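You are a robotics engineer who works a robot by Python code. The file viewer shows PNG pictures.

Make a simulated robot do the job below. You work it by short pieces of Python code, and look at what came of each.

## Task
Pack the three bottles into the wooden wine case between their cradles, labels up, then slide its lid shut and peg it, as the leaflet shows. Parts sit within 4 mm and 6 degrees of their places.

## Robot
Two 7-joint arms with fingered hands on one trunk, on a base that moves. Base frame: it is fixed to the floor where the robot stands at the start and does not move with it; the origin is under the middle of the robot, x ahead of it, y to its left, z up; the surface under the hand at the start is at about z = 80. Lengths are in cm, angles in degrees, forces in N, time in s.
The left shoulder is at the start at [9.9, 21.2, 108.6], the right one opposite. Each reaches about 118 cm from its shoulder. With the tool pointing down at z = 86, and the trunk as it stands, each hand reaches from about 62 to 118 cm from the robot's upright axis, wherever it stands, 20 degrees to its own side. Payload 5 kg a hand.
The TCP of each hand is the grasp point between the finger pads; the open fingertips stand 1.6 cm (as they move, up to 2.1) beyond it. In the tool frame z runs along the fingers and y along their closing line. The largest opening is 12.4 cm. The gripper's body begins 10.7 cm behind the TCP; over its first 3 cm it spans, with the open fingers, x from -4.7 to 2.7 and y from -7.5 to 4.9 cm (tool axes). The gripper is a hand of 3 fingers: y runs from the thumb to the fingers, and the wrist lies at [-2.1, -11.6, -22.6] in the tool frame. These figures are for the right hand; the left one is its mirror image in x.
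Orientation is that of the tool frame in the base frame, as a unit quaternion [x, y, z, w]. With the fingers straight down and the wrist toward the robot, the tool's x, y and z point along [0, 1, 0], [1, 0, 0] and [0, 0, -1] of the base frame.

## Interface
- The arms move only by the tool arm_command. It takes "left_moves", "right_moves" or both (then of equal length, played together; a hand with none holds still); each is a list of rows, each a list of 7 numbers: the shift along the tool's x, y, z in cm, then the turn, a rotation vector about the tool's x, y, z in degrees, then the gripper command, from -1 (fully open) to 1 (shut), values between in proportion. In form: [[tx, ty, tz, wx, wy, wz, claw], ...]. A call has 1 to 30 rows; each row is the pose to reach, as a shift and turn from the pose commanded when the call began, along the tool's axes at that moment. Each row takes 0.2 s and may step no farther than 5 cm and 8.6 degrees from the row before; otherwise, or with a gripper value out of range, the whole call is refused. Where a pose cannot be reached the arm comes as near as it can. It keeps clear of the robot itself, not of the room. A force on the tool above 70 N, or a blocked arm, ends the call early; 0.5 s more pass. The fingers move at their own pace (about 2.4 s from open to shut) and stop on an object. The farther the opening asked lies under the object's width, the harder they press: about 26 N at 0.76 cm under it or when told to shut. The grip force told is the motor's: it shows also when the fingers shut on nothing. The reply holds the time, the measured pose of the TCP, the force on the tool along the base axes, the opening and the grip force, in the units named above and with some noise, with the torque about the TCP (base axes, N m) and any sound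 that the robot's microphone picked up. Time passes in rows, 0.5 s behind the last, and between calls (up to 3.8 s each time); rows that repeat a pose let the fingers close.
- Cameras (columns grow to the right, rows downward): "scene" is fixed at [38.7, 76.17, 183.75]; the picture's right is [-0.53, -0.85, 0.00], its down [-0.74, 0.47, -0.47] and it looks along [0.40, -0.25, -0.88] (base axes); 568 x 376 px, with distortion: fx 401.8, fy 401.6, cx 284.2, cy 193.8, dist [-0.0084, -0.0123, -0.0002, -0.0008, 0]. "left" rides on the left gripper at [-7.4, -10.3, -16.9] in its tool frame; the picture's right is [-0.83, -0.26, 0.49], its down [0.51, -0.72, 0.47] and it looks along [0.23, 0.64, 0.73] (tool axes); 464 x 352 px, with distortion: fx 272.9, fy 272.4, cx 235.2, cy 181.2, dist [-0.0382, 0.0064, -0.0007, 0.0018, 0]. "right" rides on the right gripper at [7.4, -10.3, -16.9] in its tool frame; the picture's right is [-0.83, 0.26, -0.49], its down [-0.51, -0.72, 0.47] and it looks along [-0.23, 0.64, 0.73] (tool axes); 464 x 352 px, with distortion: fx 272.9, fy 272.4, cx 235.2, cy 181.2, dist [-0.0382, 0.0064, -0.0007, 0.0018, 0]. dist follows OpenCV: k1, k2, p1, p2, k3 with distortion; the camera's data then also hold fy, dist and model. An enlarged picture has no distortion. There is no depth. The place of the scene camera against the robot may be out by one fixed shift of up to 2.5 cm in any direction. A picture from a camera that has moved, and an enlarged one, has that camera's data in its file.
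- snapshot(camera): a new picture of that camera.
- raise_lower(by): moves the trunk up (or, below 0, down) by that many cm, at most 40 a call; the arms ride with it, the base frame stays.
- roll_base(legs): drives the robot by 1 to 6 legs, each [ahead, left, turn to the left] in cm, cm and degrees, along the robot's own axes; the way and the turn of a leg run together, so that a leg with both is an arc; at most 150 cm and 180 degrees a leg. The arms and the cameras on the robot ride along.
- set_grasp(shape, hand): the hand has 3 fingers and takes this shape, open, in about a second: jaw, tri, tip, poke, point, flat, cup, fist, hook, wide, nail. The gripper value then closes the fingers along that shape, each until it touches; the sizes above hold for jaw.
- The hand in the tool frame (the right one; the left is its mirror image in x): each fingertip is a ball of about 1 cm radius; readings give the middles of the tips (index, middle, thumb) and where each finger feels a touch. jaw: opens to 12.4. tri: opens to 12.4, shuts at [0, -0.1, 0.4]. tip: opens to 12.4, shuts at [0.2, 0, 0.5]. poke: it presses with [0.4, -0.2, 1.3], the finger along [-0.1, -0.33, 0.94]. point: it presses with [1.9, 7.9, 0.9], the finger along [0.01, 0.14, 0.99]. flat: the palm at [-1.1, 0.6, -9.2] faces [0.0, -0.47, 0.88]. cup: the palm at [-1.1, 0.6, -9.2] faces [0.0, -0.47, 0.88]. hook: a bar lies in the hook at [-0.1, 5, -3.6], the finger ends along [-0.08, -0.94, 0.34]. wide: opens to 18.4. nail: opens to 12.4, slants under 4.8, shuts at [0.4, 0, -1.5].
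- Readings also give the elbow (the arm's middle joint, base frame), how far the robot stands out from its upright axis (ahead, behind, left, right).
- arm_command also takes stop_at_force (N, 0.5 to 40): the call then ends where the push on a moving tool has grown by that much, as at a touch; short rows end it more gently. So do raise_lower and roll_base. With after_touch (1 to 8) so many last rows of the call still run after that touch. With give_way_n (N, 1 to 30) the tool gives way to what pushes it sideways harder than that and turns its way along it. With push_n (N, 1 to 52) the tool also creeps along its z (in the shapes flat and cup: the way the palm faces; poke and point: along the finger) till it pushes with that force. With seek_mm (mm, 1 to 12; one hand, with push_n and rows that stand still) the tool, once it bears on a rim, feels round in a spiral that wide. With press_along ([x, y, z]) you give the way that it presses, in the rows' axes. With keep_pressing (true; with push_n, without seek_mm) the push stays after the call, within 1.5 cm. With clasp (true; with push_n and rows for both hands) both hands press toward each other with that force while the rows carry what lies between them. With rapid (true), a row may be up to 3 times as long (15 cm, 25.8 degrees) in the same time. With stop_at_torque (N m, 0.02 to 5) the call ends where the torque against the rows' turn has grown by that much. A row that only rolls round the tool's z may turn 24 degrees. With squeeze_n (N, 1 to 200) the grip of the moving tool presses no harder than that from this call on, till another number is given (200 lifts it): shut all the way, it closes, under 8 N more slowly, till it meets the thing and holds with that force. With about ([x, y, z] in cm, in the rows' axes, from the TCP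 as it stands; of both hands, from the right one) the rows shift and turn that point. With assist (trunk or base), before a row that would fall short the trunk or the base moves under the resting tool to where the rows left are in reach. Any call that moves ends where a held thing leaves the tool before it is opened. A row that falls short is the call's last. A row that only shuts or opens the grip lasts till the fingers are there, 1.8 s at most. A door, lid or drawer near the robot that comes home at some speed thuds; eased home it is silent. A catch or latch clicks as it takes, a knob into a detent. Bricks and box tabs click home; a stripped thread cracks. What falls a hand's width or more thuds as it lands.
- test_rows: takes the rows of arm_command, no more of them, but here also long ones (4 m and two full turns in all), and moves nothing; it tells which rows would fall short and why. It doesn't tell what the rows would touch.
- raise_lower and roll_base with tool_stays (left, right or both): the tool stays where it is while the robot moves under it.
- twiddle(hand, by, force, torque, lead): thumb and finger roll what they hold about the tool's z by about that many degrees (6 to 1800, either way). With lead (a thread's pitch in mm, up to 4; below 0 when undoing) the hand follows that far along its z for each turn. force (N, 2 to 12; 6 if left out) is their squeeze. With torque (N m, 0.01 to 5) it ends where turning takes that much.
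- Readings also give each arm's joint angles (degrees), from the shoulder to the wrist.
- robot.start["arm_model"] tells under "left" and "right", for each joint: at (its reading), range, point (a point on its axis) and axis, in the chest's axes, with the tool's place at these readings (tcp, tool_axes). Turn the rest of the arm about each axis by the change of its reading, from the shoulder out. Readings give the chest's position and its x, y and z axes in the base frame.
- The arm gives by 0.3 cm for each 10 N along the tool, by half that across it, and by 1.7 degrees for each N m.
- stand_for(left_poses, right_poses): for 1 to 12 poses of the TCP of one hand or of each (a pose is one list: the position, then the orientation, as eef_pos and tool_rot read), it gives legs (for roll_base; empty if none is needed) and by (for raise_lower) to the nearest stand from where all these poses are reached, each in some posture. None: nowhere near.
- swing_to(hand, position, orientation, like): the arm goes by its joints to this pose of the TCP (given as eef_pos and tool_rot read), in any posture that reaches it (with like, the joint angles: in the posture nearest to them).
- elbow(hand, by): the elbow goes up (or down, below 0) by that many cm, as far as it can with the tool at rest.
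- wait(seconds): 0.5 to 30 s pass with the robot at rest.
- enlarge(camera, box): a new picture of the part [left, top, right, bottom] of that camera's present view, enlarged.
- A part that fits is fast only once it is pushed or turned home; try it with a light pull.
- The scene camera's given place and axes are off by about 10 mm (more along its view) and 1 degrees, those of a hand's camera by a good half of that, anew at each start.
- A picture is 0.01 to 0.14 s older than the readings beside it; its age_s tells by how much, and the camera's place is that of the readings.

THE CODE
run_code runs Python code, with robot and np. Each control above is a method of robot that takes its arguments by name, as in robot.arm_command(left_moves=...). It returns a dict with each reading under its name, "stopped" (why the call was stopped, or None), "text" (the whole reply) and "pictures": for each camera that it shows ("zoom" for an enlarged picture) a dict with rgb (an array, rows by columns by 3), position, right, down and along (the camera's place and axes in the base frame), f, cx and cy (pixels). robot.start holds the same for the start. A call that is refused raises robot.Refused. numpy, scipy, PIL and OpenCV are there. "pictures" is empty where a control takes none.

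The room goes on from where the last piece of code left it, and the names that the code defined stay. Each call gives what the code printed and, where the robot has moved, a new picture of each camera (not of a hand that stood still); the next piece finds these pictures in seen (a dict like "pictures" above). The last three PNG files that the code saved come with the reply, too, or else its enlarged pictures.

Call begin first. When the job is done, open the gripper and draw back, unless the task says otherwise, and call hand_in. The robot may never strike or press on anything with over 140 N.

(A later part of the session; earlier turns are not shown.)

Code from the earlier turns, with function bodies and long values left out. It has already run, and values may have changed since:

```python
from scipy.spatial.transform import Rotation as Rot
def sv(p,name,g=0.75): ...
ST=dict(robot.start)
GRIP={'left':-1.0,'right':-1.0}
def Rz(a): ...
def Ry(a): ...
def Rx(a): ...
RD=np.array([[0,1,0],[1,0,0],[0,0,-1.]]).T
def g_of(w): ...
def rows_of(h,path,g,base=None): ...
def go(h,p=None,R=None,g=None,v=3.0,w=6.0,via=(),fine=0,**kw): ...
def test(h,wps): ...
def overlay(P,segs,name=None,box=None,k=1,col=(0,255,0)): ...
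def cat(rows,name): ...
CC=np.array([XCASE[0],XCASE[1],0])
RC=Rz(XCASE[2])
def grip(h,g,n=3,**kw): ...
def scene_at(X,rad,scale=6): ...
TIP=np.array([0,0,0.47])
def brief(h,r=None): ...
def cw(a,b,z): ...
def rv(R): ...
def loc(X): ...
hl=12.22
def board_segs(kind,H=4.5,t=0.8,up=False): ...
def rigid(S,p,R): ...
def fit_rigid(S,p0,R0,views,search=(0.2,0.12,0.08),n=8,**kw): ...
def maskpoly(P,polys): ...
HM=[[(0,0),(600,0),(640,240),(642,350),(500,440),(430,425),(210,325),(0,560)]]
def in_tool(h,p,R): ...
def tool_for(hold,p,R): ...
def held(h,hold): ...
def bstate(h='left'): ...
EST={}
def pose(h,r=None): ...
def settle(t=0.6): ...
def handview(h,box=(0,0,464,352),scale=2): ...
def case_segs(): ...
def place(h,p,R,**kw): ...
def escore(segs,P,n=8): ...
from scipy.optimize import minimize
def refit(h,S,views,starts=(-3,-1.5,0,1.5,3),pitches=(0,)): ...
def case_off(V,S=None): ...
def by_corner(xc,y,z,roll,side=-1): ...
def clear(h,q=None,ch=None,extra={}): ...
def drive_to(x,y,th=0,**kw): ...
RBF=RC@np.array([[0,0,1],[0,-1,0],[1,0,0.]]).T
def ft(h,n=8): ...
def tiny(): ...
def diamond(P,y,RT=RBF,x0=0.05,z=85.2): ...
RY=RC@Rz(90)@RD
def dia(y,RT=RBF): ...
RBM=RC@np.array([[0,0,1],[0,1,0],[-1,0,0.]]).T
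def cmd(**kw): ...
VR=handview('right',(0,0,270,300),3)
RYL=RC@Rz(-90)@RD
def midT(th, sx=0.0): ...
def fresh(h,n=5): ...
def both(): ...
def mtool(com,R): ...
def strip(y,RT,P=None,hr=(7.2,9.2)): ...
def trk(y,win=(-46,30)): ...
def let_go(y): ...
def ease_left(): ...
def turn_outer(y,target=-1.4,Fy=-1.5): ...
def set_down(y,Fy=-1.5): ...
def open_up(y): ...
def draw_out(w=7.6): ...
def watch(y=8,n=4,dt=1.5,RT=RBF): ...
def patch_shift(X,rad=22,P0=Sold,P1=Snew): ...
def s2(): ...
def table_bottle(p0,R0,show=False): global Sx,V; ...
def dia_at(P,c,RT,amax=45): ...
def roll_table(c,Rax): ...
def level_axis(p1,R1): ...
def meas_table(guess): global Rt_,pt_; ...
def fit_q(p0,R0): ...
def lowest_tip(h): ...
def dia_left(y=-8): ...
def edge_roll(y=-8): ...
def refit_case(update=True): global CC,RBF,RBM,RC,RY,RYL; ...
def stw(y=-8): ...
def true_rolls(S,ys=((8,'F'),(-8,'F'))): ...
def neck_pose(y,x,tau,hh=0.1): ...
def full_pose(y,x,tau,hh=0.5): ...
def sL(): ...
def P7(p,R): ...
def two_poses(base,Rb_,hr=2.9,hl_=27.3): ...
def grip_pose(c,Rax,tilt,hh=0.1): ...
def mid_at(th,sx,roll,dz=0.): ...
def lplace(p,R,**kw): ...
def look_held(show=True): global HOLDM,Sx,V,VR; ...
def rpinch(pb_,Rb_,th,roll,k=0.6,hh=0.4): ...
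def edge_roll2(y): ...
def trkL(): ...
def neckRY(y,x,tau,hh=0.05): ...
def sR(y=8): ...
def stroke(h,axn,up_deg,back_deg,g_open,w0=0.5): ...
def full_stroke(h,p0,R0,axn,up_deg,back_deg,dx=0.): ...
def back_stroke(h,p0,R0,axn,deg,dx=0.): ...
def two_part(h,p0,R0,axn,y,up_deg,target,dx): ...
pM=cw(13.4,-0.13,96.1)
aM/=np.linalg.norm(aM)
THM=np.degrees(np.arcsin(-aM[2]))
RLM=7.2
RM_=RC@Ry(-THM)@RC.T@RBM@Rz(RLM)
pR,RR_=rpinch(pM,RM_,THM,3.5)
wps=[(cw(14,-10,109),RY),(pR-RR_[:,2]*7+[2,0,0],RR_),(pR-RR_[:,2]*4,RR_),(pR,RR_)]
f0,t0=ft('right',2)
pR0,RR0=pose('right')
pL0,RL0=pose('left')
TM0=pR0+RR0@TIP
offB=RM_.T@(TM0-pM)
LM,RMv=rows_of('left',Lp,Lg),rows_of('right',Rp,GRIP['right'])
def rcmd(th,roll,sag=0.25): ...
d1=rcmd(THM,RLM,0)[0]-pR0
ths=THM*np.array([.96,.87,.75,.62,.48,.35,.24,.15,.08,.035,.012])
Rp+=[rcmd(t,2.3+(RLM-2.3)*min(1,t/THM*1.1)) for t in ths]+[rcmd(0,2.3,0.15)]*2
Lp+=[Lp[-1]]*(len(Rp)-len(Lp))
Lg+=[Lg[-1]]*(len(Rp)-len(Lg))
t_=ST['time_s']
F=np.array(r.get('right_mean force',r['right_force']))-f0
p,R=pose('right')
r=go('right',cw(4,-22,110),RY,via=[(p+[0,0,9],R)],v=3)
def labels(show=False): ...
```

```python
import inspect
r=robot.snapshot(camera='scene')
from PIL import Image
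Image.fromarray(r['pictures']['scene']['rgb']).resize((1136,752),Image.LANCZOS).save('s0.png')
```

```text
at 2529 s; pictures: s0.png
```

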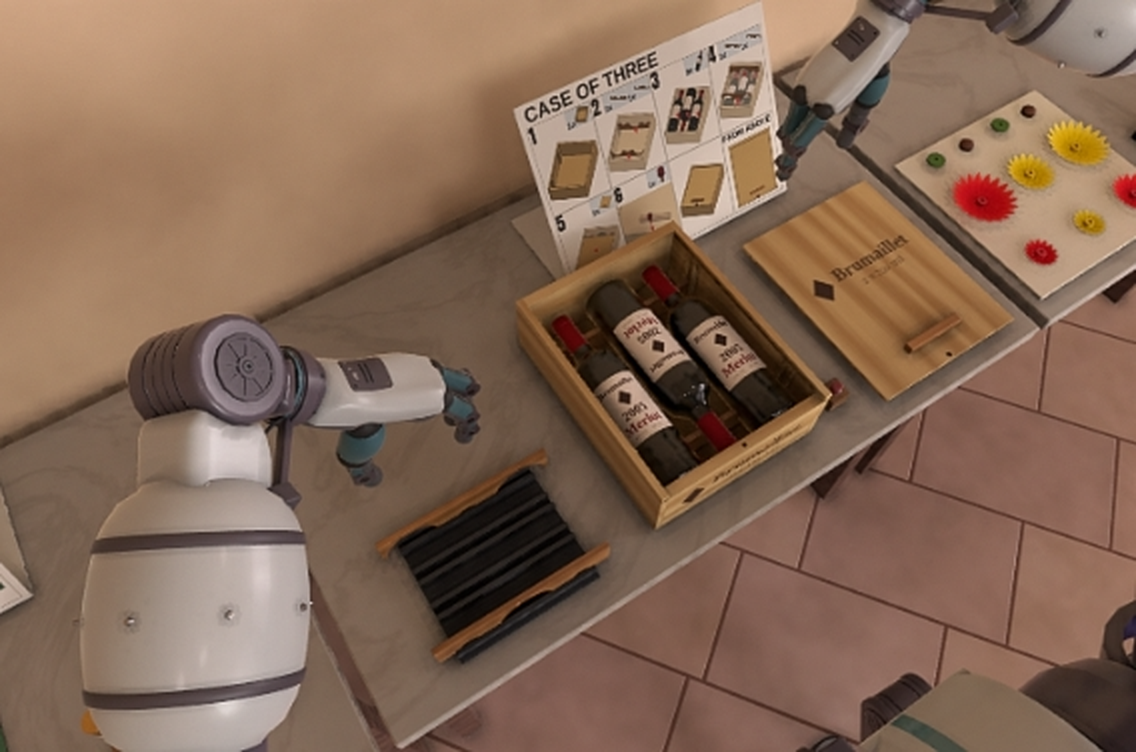

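```python
r=drive_to(0,8,0); assert not r['stopped']
print(brief('left')); print(brief('right')); print(ST.keys())
print(test('left',[((64.15,60.9,100),RD),((64.15,60.9,84.1),RD),((64.15,60.9,98),RD),(cw(10.36,-6.8,98),RD),(cw(10.36,-6.8,88.8),RD),(cw(-10.36,0,98),RD),(cw(-10.36,0,88.8),RD)]))
print(test('right',[(cw(4,-24,108),RY)]))
```

```text
drive None [-0.3, 7.05, 0.0] dt 2.800000000000182
left p=[ 61.3   44.85 107.96] z=[ 0.01  0.   -1.  ] y=[ 0.02 -1.   -0.  ] F=[0.0, 0.1, 1.5] T=[0.04, -0.04, 0.03] open=8.0 gf=0.2 q=[103.0, 72.9, -57.2, 102.8, 120.7, -87.5, -56.9] touch=None stop=None
right p=[ 70.1  -13.34 110.24] z=[ 0.    0.01 -1.  ] y=[-0.03  1.    0.  ] F=[-0.2, -0.4, 0.0] T=[0.02, -0.02, -0.01] open=7.71 gf=0.0 q=[123.9, 55.3, -80.7, 96.6, 121.7, -77.5, -49.2] touch=None stop=None
dict_keys(['stopped', 'text', 'time_s', 'left_eef_pos', 'left_tool_rot', 'left_force', 'left_ft_torque', 'left_opening', 'left_grip_force', 'left_shape', 'left_fingertips', 'left_joint angles', 'left_elbow', 'right_eef_pos', 'right_tool_rot', 'right_force', 'right_ft_torque', 'right_opening', 'right_grip_force', 'right_shape', 'right_fingertips', 'right_joint angles', 'right_elbow', 'trunk travel left (down, up)', 'robot x, y, heading', 'stands out', 'chest position', 'chest axes', 'pictures', 'arm_model', 'left_mean force', 'right_mean force', "right joints allow a turn about the tool's z of", "left joints allow a turn about the tool's z of", 'left_touch', 'stopped in row 14 (left hand)', 'left hand out of reach, approached as far as the arm can', 'right_touch', 'stopped in row 20 (right hand)', 'right hand out of reach, approached as far as the arm can', 'stopped in row 5 (right hand)', 'stopped in row 8 (right hand)', 'stopped in row 3 (right hand)', 'stopped in row 2 (left hand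)'])
every row is in reach
left fingertips at the last pose, as now bent (base frame): [[75.4, 34.2, 88.2], [75.5, 36.6, 88.2], [65.6, 35.0, 88.3]]
every row is in reach
right fingertips at the last pose, as now bent (base frame): [[85.3, 16.0, 107.4], [86.6, 10.9, 113.6], [85.4, 6.5, 107.5]]
at 2532 s; pictures: scene, right, left
```

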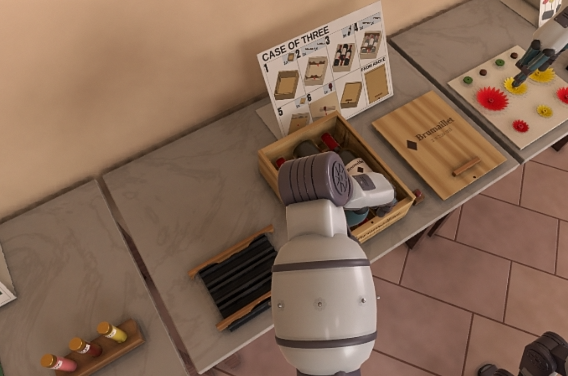

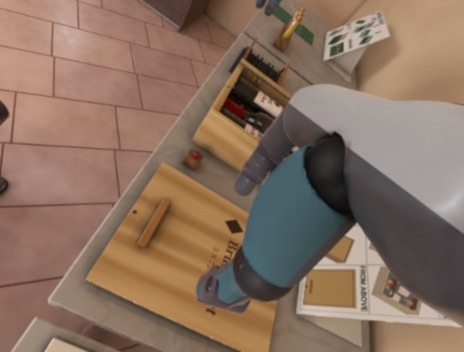

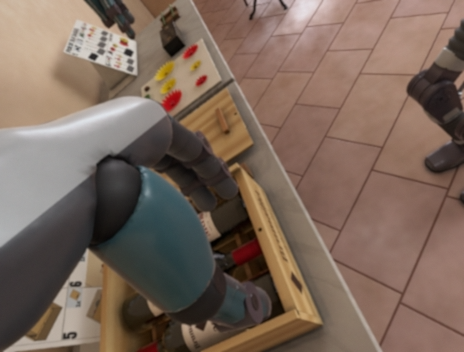

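```python
fresh('left',3); fresh('right',3)
RK=Rz(0.47)@RD
r=go('left',(64.2,60.9,100),RK,g=g_of(2.4),v=3,w=6); assert not r['stopped']
print(brief('left'),clear('left'))
r=go('right',cw(2,-22,108),RY); assert not r['stopped']
fresh('left',4)
V=handview('left',(0,120,464,352),2.5)
SBs=board_segs('sls',H=4.52,up=True); SBl=board_segs('lsl',H=4.52,up=True)
Sx=scene_at((71,67.7,83),17,6)
S_=rigid(SBs,np.array([64.15,67.67,85.25]),Rz(.47))+rigid(SBl,np.array([79.06,67.67,85.25]),Rz(.47))
cat([[overlay(V,S_),overlay(Sx,S_)]],'a.png')
```

```text
left p=[64.18 60.81 99.91] z=[-0. -0. -1.] y=[ 1.    0.01 -0.  ] F=[0.5, -0.1, -1.1] T=[0.01, 0.02, 0.03] open=2.41 gf=0.1 q=[91.4, 91.1, -59.4, 113.4, 75.8, -58.1, 26.8] touch=None stop=None {}
at 2544 s; pictures: scene, right, left, a.png
```

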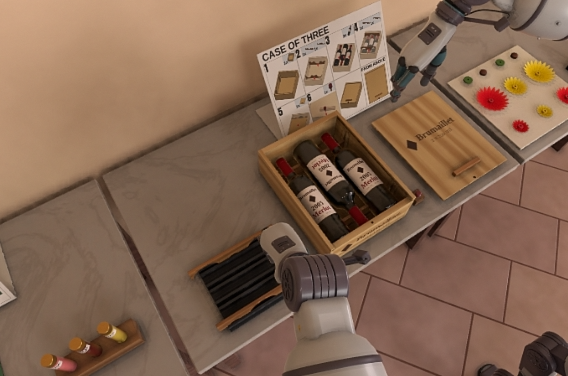

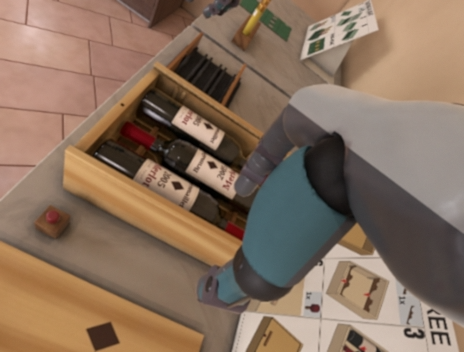

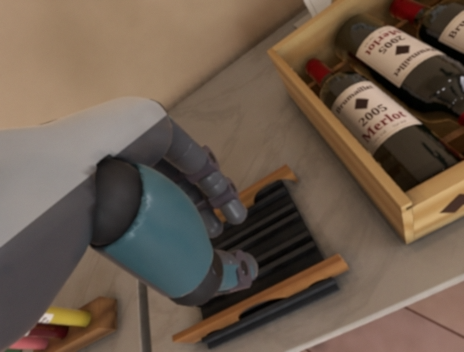

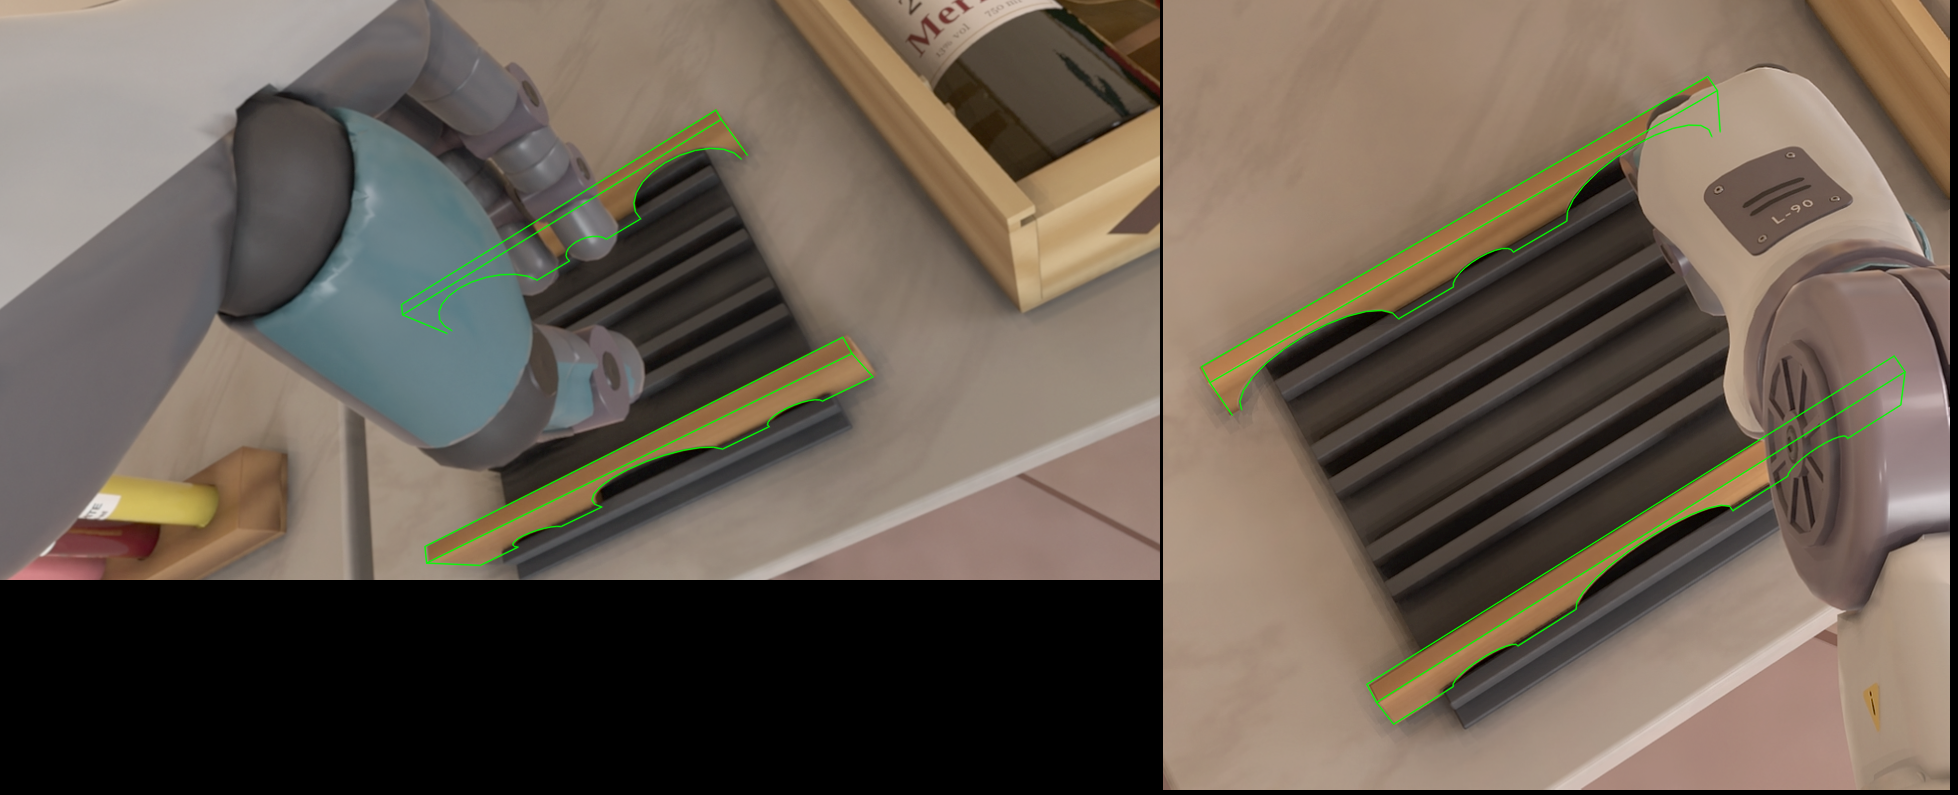

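```python
pb0=np.array([64.15,67.67,85.27]); Rb0=Rz(.47)
pg=pb0+Rb0@[0,-6.8,-1.15]
r=go('left',pg+[0,0,4],RK,fine=1); assert not r['stopped']
r=go('left',pg,RK,v=0.6,stop_at_force=4); assert not r['stopped']
fresh('left',2); print(brief('left'),ST['left_fingertips'])
r=grip('left',1,6,squeeze_n=14); print(r['text'][:900])
fresh('left',2)
HOLD=in_tool('left',pb0,Rb0)
V=handview('left',(0,120,464,352),2.5)
overlay(V,rigid(SBs,pb0,Rb0),'a.png');
```

```text
left p=[64.11 60.98 83.98] z=[-0.  0. -1.] y=[ 1.    0.01 -0.  ] F=[0.23, -0.36, -0.11] T=[-0.01, -0.03, 0.0] open=2.41 gf=0.0 q=[79.5, 88.5, -66.3, 110.9, 62.2, -42.2, 34.5] touch=None stop=None [[-0.82, 2.24, 0.42], [1.67, 2.24, 0.53], [0.02, -2.31, 0.4]]
time_s: 2550.9
left_eef_pos: [64.19, 60.86, 84.04]
left_tool_rot: [0.705, 0.71, 0.001, 0.0]
left_force: [2.2, -0.1, 1.4]
left_mean force: [0.44, -0.02, 0.78]
left_ft_torque: [-0.04, -0.05, 0.05]
left_opening: 0.01
left_grip_force: 14.2
left_shape: jaw
left_fingertips: [[-0.89, 0.87, 0.61], [1.38, 1.11, 0.49], [-0.04, -1.31, 0.35]]
left_touch: [[-0.88, 0.31, 0.66], [1.49, 0.37, 0.43], [-0.01, -0.53, 0.38]]
left_joint angles: [79.5, 88.5, -66.2, 110.9, 62.2, -42.2, 34.7]
left_elbow: [11.93, 76.15, 118.67]
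right_eef_pos: [83.08, 13.18, 108.21]
right_tool_rot: [-0.008, 1.0, -0.002, 0.0]
right_force: [0.1, 0.2, 0.2]
right_mean force: [0.02, 0.04, -0.23]
right_ft_torque: [-0.02, 0.01, 0.0]
right_opening: 7.71
right_grip_force: 0.0
right_shape: tip
right_fingertips: [[0.07, 4.68, 0.49], [-1.26, -0.38, -5.72], [0.04, -4.79, 0.41]]
right_joint angles: [124.4, 22.1, -84.5, 69.7, 116.8, -71.2, -45.
at 2552 s; pictures: scene, left, a.png
```

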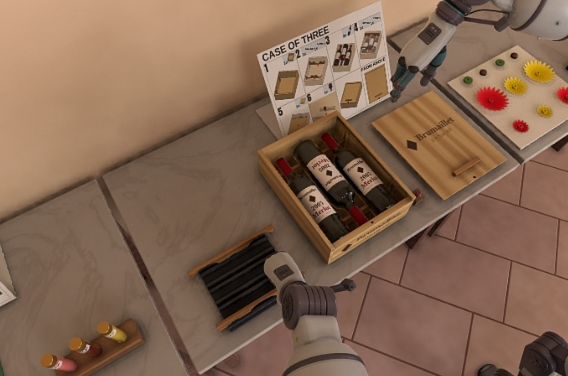

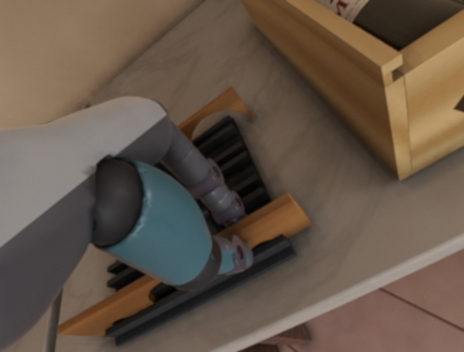

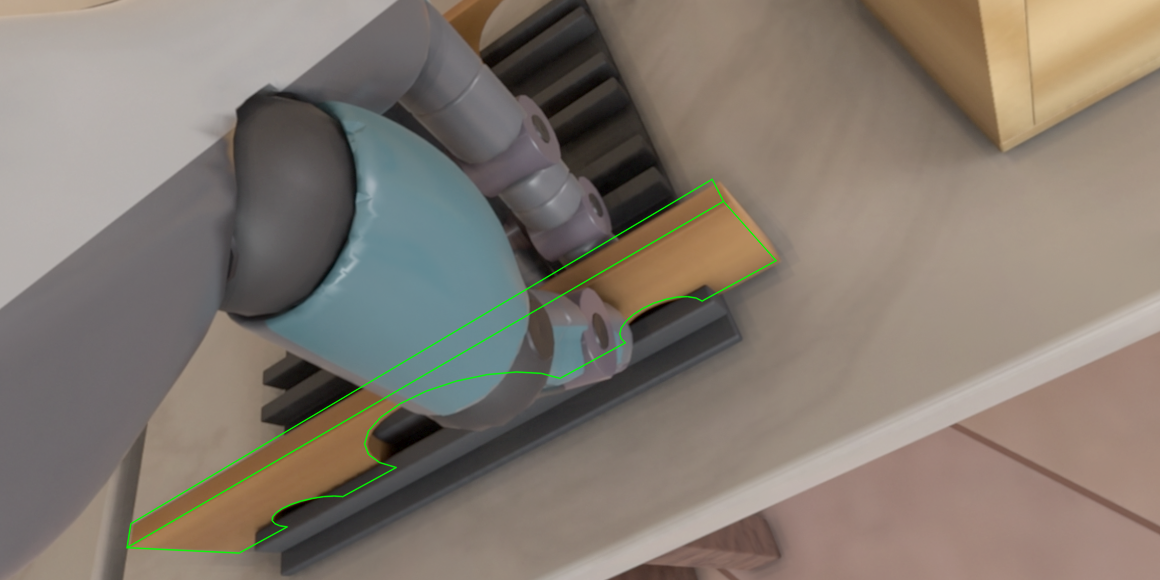

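```python
p,R=pose('left')
r=go('left',p+[0,0,3.0],R,v=0.8); assert not r['stopped']
fresh('left',3); print(brief('left'),ST['left_fingertips'])
V=handview('left',(0,120,464,352),2.5); maskpoly(V,[np.array(HM[0])])
Sx=scene_at(held('left',HOLD)[0]+[0,3,-2],10,6)
pb,Rb=refit('left',SBs,[V,Sx],starts=(-4,-2,0,2,4),pitches=(-6,0,6)); HOLD=in_tool('left',pb,Rb); print(pb,rv(Rb),HOLD[0],ST['time_s'])
S_=rigid(SBs,pb,Rb); cat([[overlay(V,S_),overlay(Sx,S_)]],'a.png')
```

```text
left p=[64.09 60.87 87.04] z=[-0.  0. -1.] y=[ 1.    0.01 -0.  ] F=[0.08, 0.7, -0.21] T=[-0.01, 0.02, 0.03] open=0.01 gf=14.5 q=[80.7, 89.6, -64.1, 112.0, 65.2, -44.9, 32.8] touch=[[-0.81, 0.18, 0.6], [1.58, 0.35, 0.35], [0.02, -0.51, 0.47]] stop=None [[-0.89, 0.87, 0.61], [1.38, 1.11, 0.49], [-0.05, -1.27, 0.39]]
[64.38 67.3  88.31] [6.09 5.09 1.22] [ 6.43  0.33 -1.25] 2555.0
at 2555 s; pictures: scene, left, a.png
```

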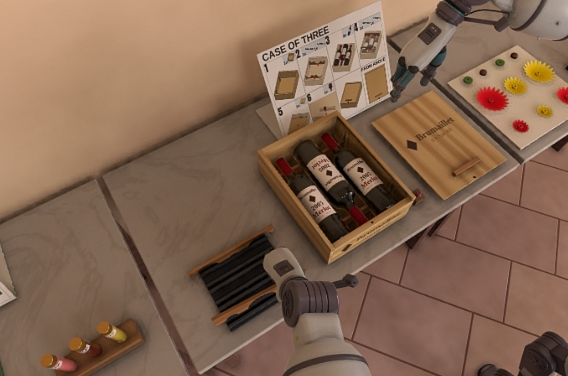

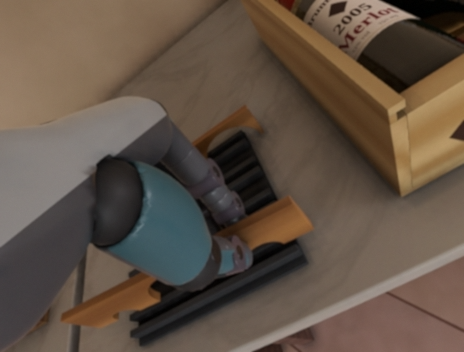

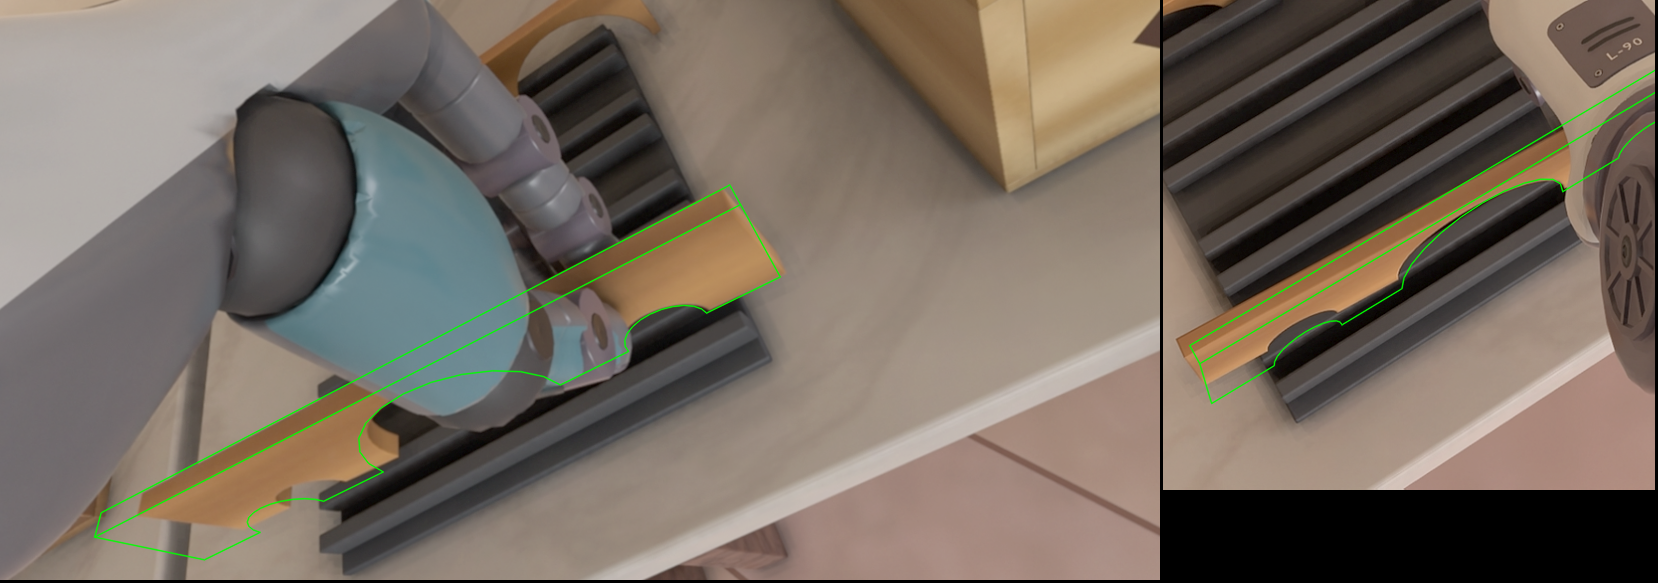

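```python
def refit3(h,S,views,rolls=(0,),pitches=(0,),yaws=(0,),hold=None):
    p0,R0=held(h,hold or HOLD); pt,Rt=pose(h); piv=pt+Rt@TIP; best=None
    def ps(x):
        Q=Rot.from_rotvec(np.radians(x[3:])).as_matrix(); return piv+Q@(p0-piv)+x[:3],Q@R0
    c=[]
    for a in rolls:
      for b in pitches:
        for y in yaws:
          p,R=fit_rigid(S,*ps(np.r_[0,0,0,a,b,y]),views,search=(0.2,0.1),verbose=False)
          c.append((sum(escore(rigid(S,p,R),P) for P in views),p,R))
    c.sort(key=lambda t:-t[0]); print([round(float(t[0]),2) for t in c[:5]])
    _,p0,R0=c[0]
    s=minimize(lambda x:-sum(escore(rigid(S,*ps(x*[1,1,1,6,15,6])),P) for P in views),np.zeros(6),method='Nelder-Mead',options=dict(initial_simplex=np.r_[np.zeros((1,6)),np.eye(6)*0.06],maxfev=400))
    print('score',-s.fun)
    return ps(s.x*[1,1,1,6,15,6])
H0=in_tool('left',pb0+[0,0,3],Rb0)
pb,Rb=refit3('left',SBs,[V,Sx],rolls=(-3,0,3),pitches=(-5,0,5),yaws=(-6,-4,-2,0),hold=H0); HOLD=in_tool('left',pb,Rb); print(pb,rv(Rb),HOLD[0],ST['time_s'])
S_=rigid(SBs,pb,Rb); cat([[overlay(V,S_),overlay(Sx,S_)]],'a.png')
```

```text
[10830.91, 10613.77, 9773.88, 9722.96, 8621.25]
score 11008.0685661057
[64.48 67.53 88.17] [ 0.06  2.54 -2.81] [ 6.66  0.43 -1.11] 2555.0
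at 2555 s; pictures: a.png
```

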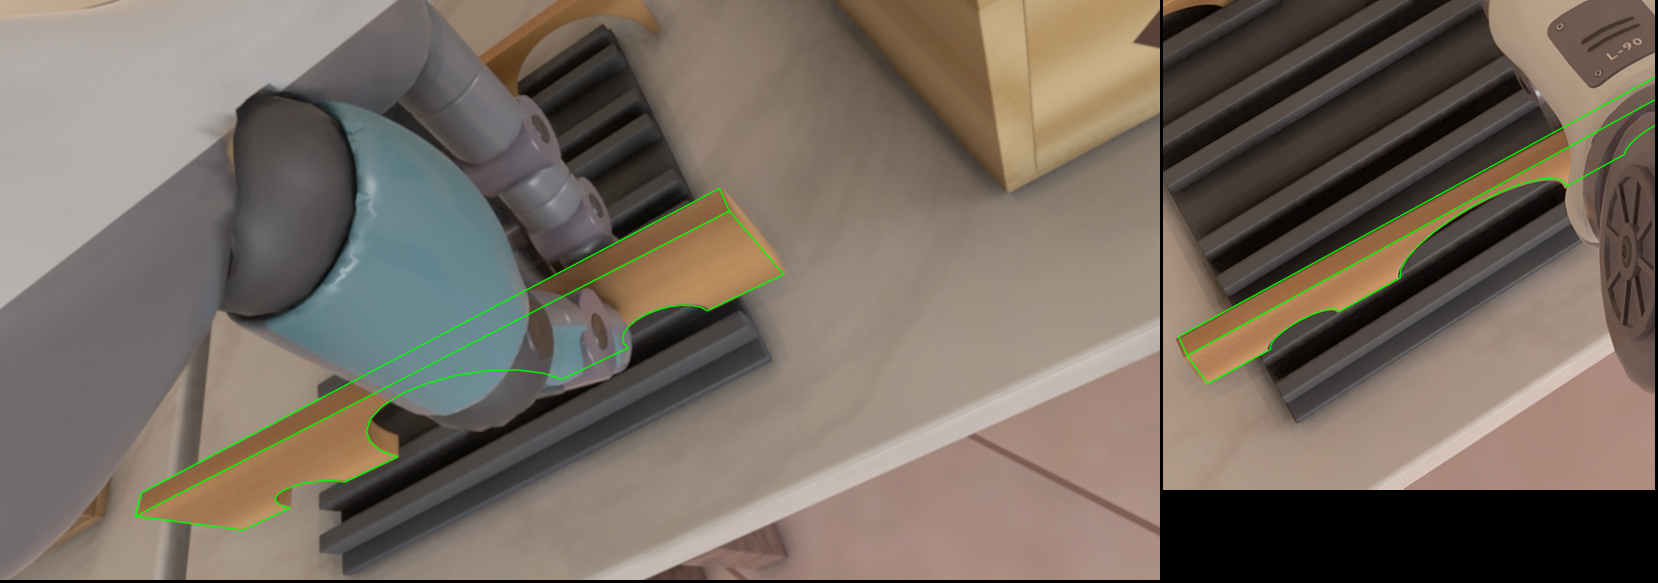

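```python
p,R=pose('left')
r=go('left',p+[0,0,10.5],R,v=2); assert not r['stopped']
pt,Rt=tool_for(HOLD,cw(10.36,0,98.5),RC)
r=go('left',pt,Rt,v=3); assert not r['stopped']
r=place('left',cw(10.36,0,96.6),RC,v=1,fine=1); assert not r['stopped']
print(clear('left'))
r=go('right',cw(17,-25,106),RY); assert not r['stopped']; print(clear('right'))
fresh('right',2); fresh('left',4)
```

```text
obj loc=[10.34  0.02 96.62] rot=[ 0.02 -0.13 -0.11] F=[0.3, -0.4, 0.2] T=[-0.03, 0.0, 0.02]
{}
   * right hand out of reach, approached as far as the arm can row 7 (row 7: the arm is stretched; short by 0.7 cm and 0.0 degrees)
STOPPED: right hand out of reach, approached as far as the arm can
Traceback (most recent call last):
  File "code236", line 7, in <module>
    r=go('right',cw(17,-25,106),RY); assert not r['stopped']; print(clear('right'))
                                            ^^^^^^^^^^^^^^^^
AssertionError
at 2564 s; pictures: scene, right, left
```

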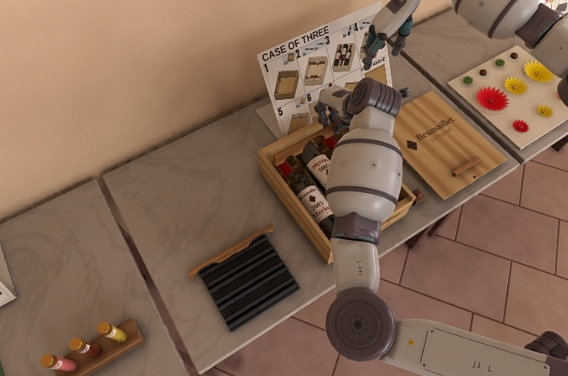

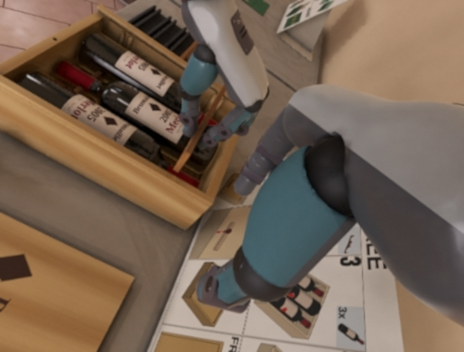

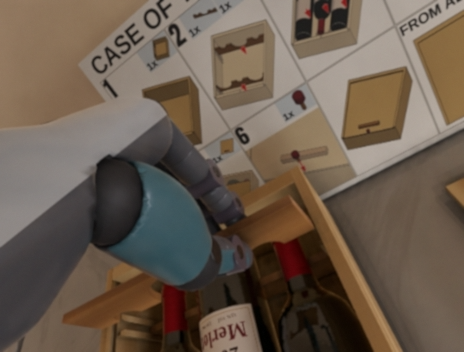

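```python
def look3(SB,rbox=(0,0,300,260),rolls=(-1.5,0,1.5),pitches=(0,),yaws=(0,),useR=True,sat=(0,7,-2),show=True):
    global HOLD,V,VR,Sx
    h='left'
    V=handview(h,(0,120,464,352),2.5); maskpoly(V,[np.array(HM[0])])
    dx=case_off(V); V['position']=V['position']-dx; EST[h]=(EST[h][0]-dx,EST[h][1],0.03**2)
    views=[V]
    if useR:
        VR=handview('right',rbox,3); d2=case_off(VR); VR['position']=VR['position']-d2; views.append(VR)
    Sx=scene_at(held(h,HOLD)[0]+sat,9,6); views.append(Sx)
    pb,Rb=refit3(h,SB,views,rolls=rolls,pitches=pitches,yaws=yaws); HOLD=in_tool(h,pb,Rb); print(bstate(h),HOLD[0])
    print('bottom corners',[loc(pb+Rb@[0,y,-4.52]) for y in(hl,-hl)])
    S_=rigid(SB,pb,Rb)+rigid(case_segs(),CC,RC)
    if show: cat([[overlay(P,S_) for P in views[:1]],[overlay(P,S_) for P in views[1:]]],'a.png')
fresh('right',3); fresh('left',4); print(clear('right'))
look3(SBs)
```

```text
{}
n 59 med 0.2 x [ 0.02 -0.1   0.09]
n 265 med 0.27 x [ 0.15 -0.01 -0.07]
[11924.55, 11923.92, 11910.77]
score 12187.07572276815
obj loc=[10.16  0.02 96.68] rot=[-1.61  0.46 -1.07] F=[-0.16, -0.19, -0.32] T=[-0.03, 0.02, -0.01] [ 6.61  0.39 -1.11]
bottom corners [array([10.35, 12.11, 91.82]), array([  9.89, -12.32,  92.51])]
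at 2568 s; pictures: scene, a.png
```

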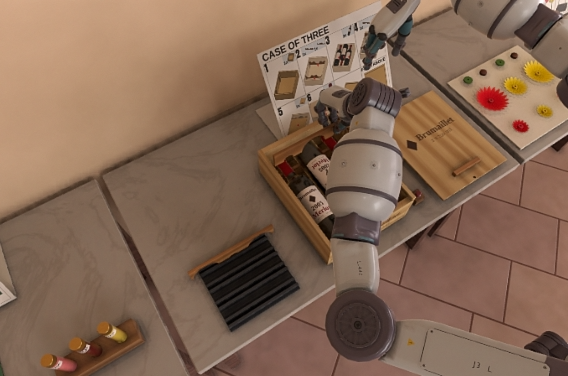

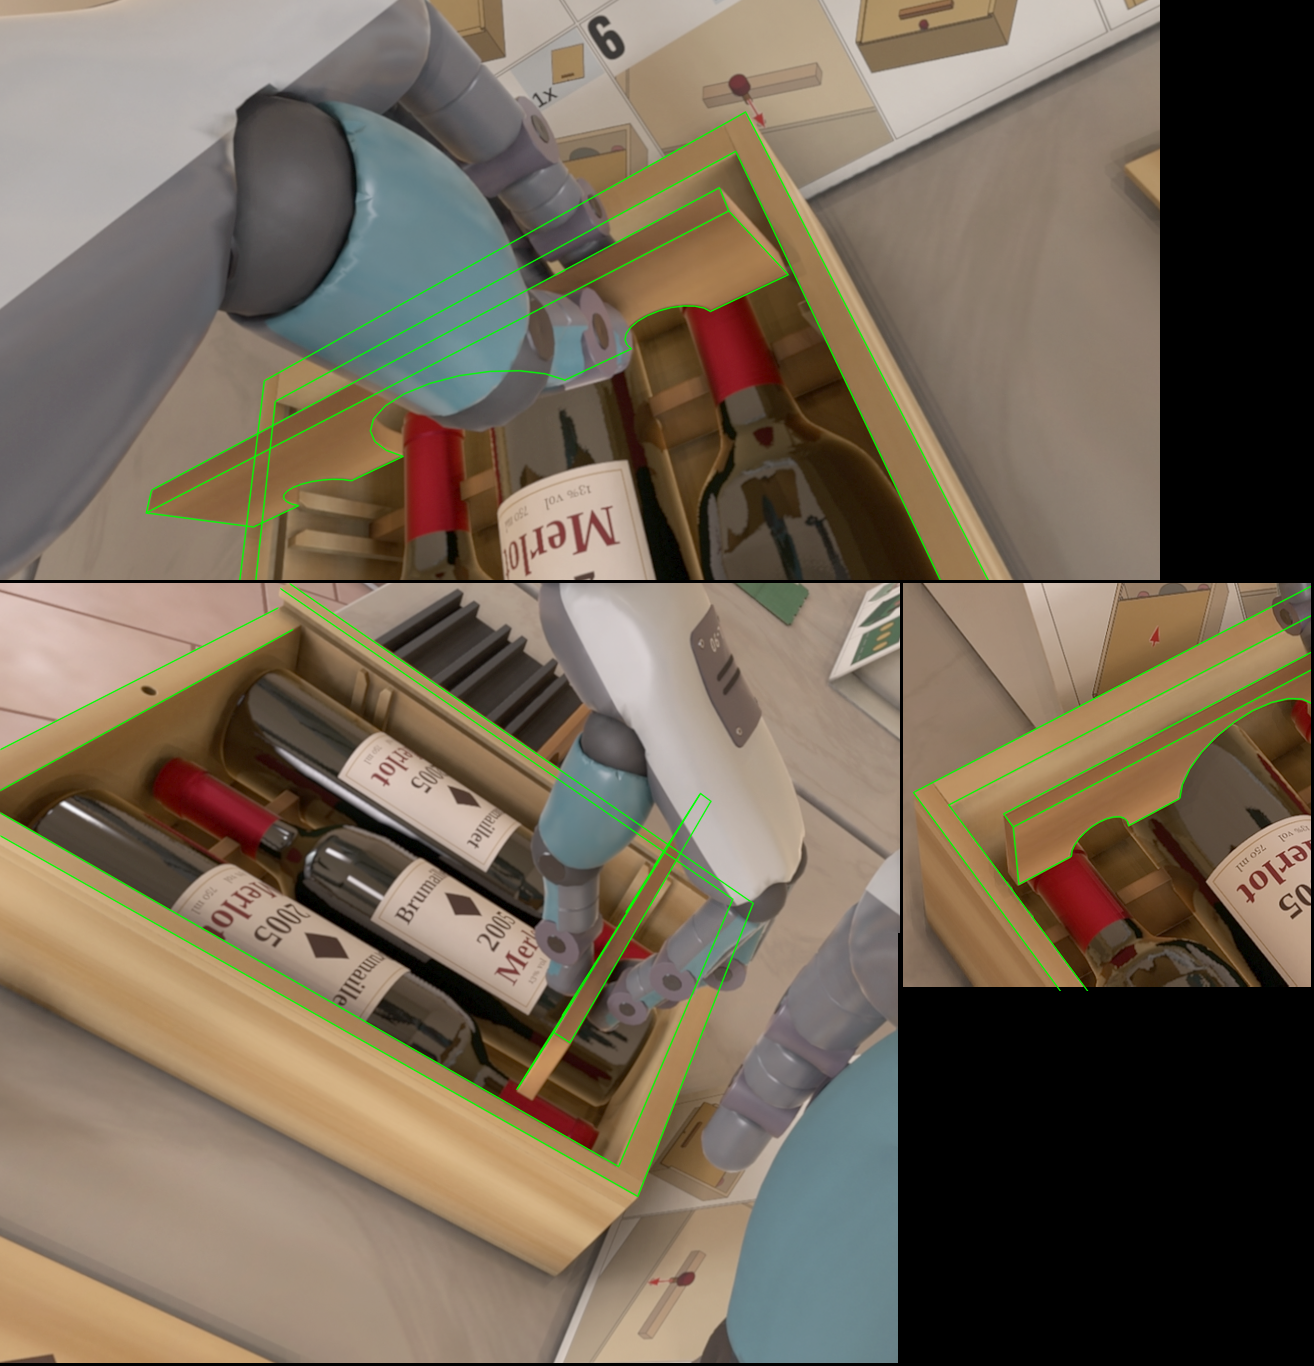

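```python
r=place('left',*by_corner(10.36,12.0,91.9,-1.5,side=1),v=0.6,fine=1); assert not r['stopped']
fresh('left',3); look3(SBs,rolls=(-1,0),show=False); print(ST['time_s'])
r=place('left',*by_corner(10.36,12.05,90.85,-1.7,side=1),v=0.4,stop_at_force=3); assert not r['stopped']
fresh('left',3); look3(SBs,rolls=(-1,0,1)); print(ST['time_s'])
```

```text
obj loc=[10.42 -0.1  96.77] rot=[-1.46 -0.01 -0.17] F=[-0.3, 0.2, -0.6] T=[-0.02, 0.0, -0.01]
n 42 med 0.23 x [ 0.05 -0.12  0.03]
n 264 med 0.48 x [ 0.15 -0.01 -0.06]
[12109.83, 12109.11]
score 12264.581013085237
obj loc=[10.47 -0.02 96.81] rot=[-1.54  0.18 -0.3 ] F=[0.2, -0.48, -0.59] T=[-0.03, 0.0, 0.01] [ 6.59  0.39 -1.13]
bottom corners [array([10.51, 12.07, 91.97]), array([ 10.39, -12.36,  92.63])]
2570.4
obj loc=[10.37 -0.1  95.74] rot=[-1.66  0.14  0.12] F=[0.9, -0.2, -0.3] T=[-0.02, 0.02, 0.01]
n 23 med 0.4 x [ 0.09 -0.08 -0.03]
n 175 med 0.25 x [ 0.15 -0.1   0.01]
[12231.78, 12218.11, 12214.18]
score 12261.185348176105
obj loc=[10.41 -0.13 95.65] rot=[-1.52 -0.08  0.27] F=[0.03, -0.08, -0.63] T=[-0.04, 0.03, 0.03] [ 6.64  0.45 -1.02]
bottom corners [array([10.36, 11.97, 90.81]), array([ 10.47, -12.46,  91.45])]
2573.5
at 2573 s; pictures: scene, left, a.png
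```

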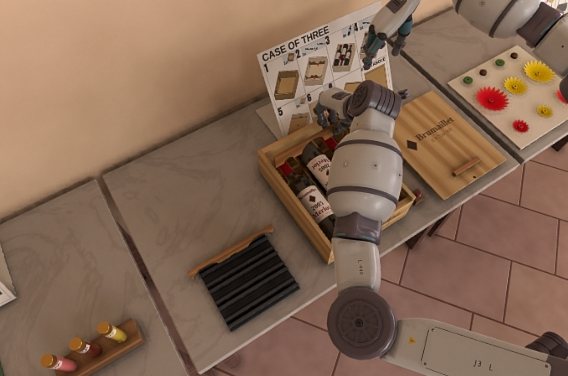

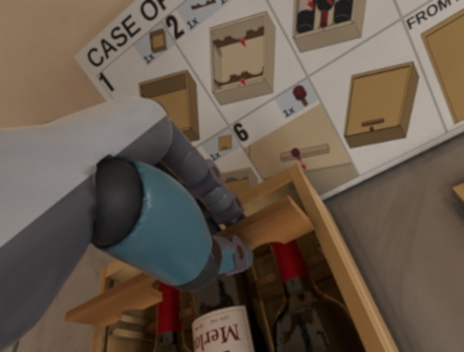

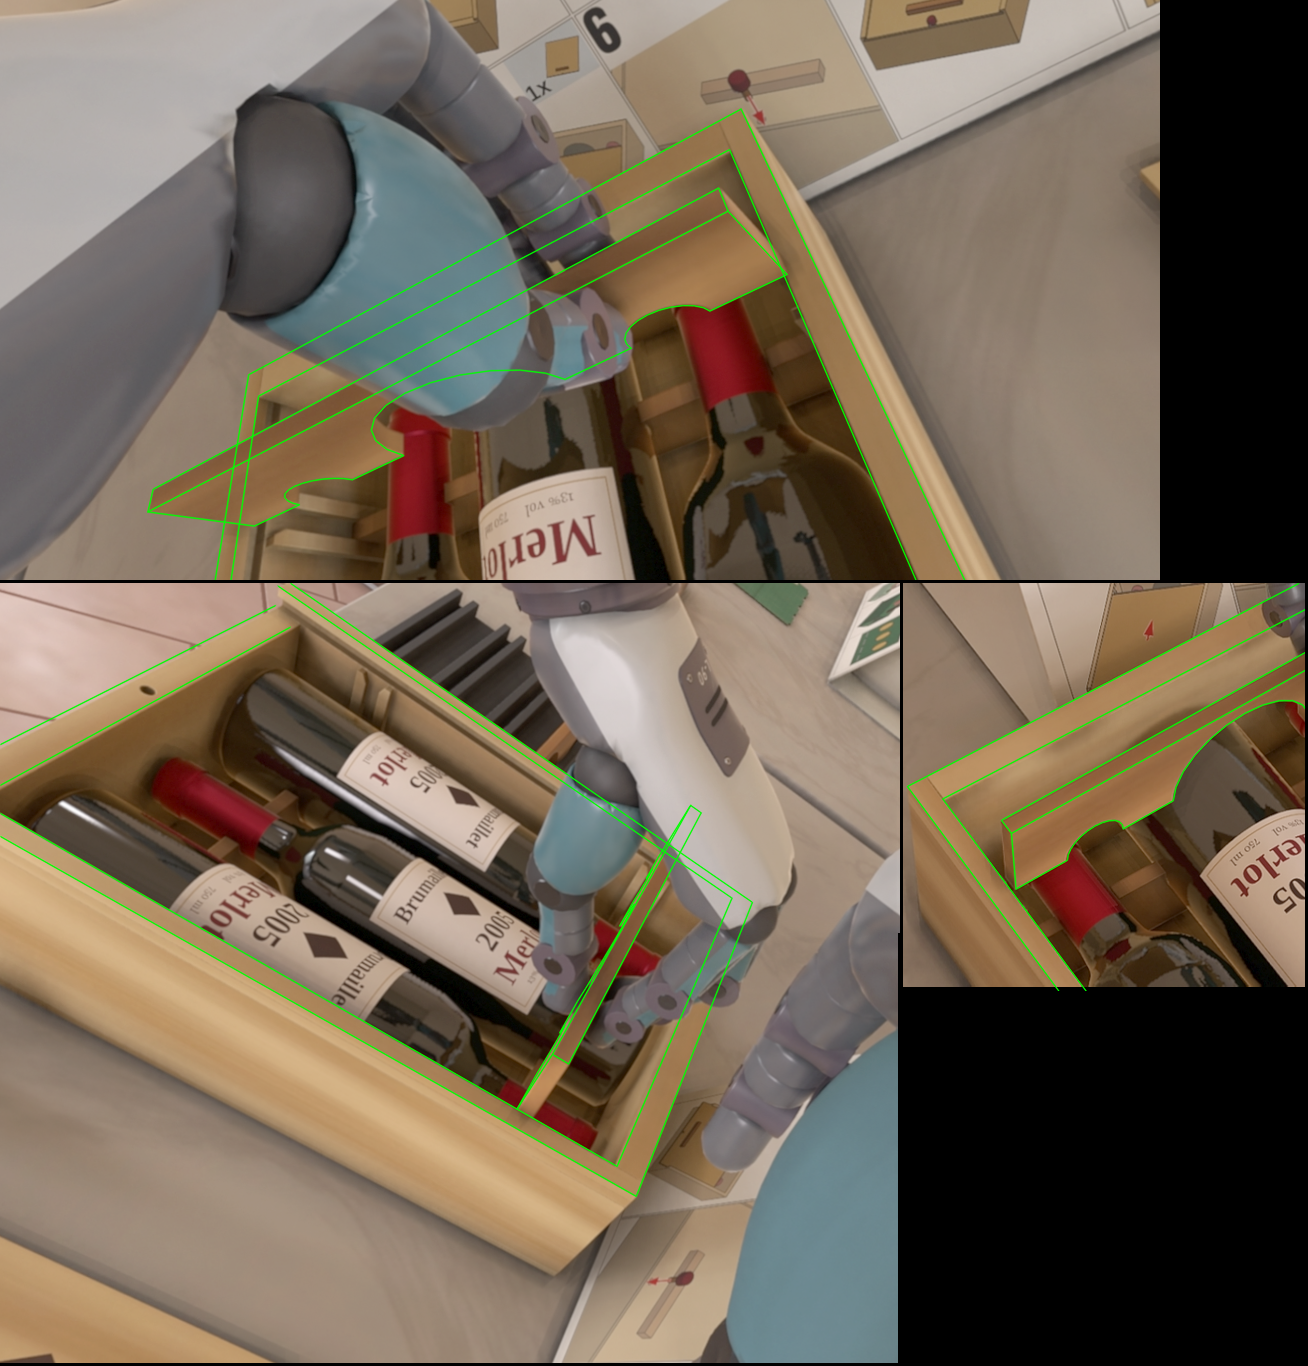

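```python
r=place('left',*by_corner(10.36,12.24,90.85,-1.6,side=1),v=0.3,stop_at_force=3); assert not r['stopped']
pb,Rb=by_corner(10.36,12.24,90.4,-0.3,side=1)
r=place('left',pb,Rb,v=0.3,w=0.5,stop_at_force=3); assert not r['stopped']
fresh('left',2); look3(SBs,rolls=(-1,0,1)); print(ST['time_s'])
```

```text
obj loc=[10.37  0.13 95.68] rot=[-1.74  0.1  -0.07] F=[0.2, -0.1, -0.8] T=[-0.04, 0.0, -0.02]
obj loc=[10.35  0.04 95.01] rot=[-0.22 -0.23  0.02] F=[-0.7, -1.1, -0.6] T=[-0.06, -0.01, 0.03]
n 21 med 0.51 x [ 0.1  -0.01  0.04]
n 246 med 0.49 x [ 0.08 -0.1  -0.06]
[10894.79, 10625.02, 10590.22]
score 11324.727085713303
obj loc=[10.35  0.03 95.  ] rot=[-0.77 -0.48 -0.98] F=[0.1, -0.99, 0.25] T=[-0.01, -0.03, 0.0] [ 6.6   0.54 -0.99]
bottom corners [array([10.6 , 12.19, 90.32]), array([ 10.18, -12.25,  90.65])]
2576.7
at 2577 s; pictures: scene, left, a.png
```

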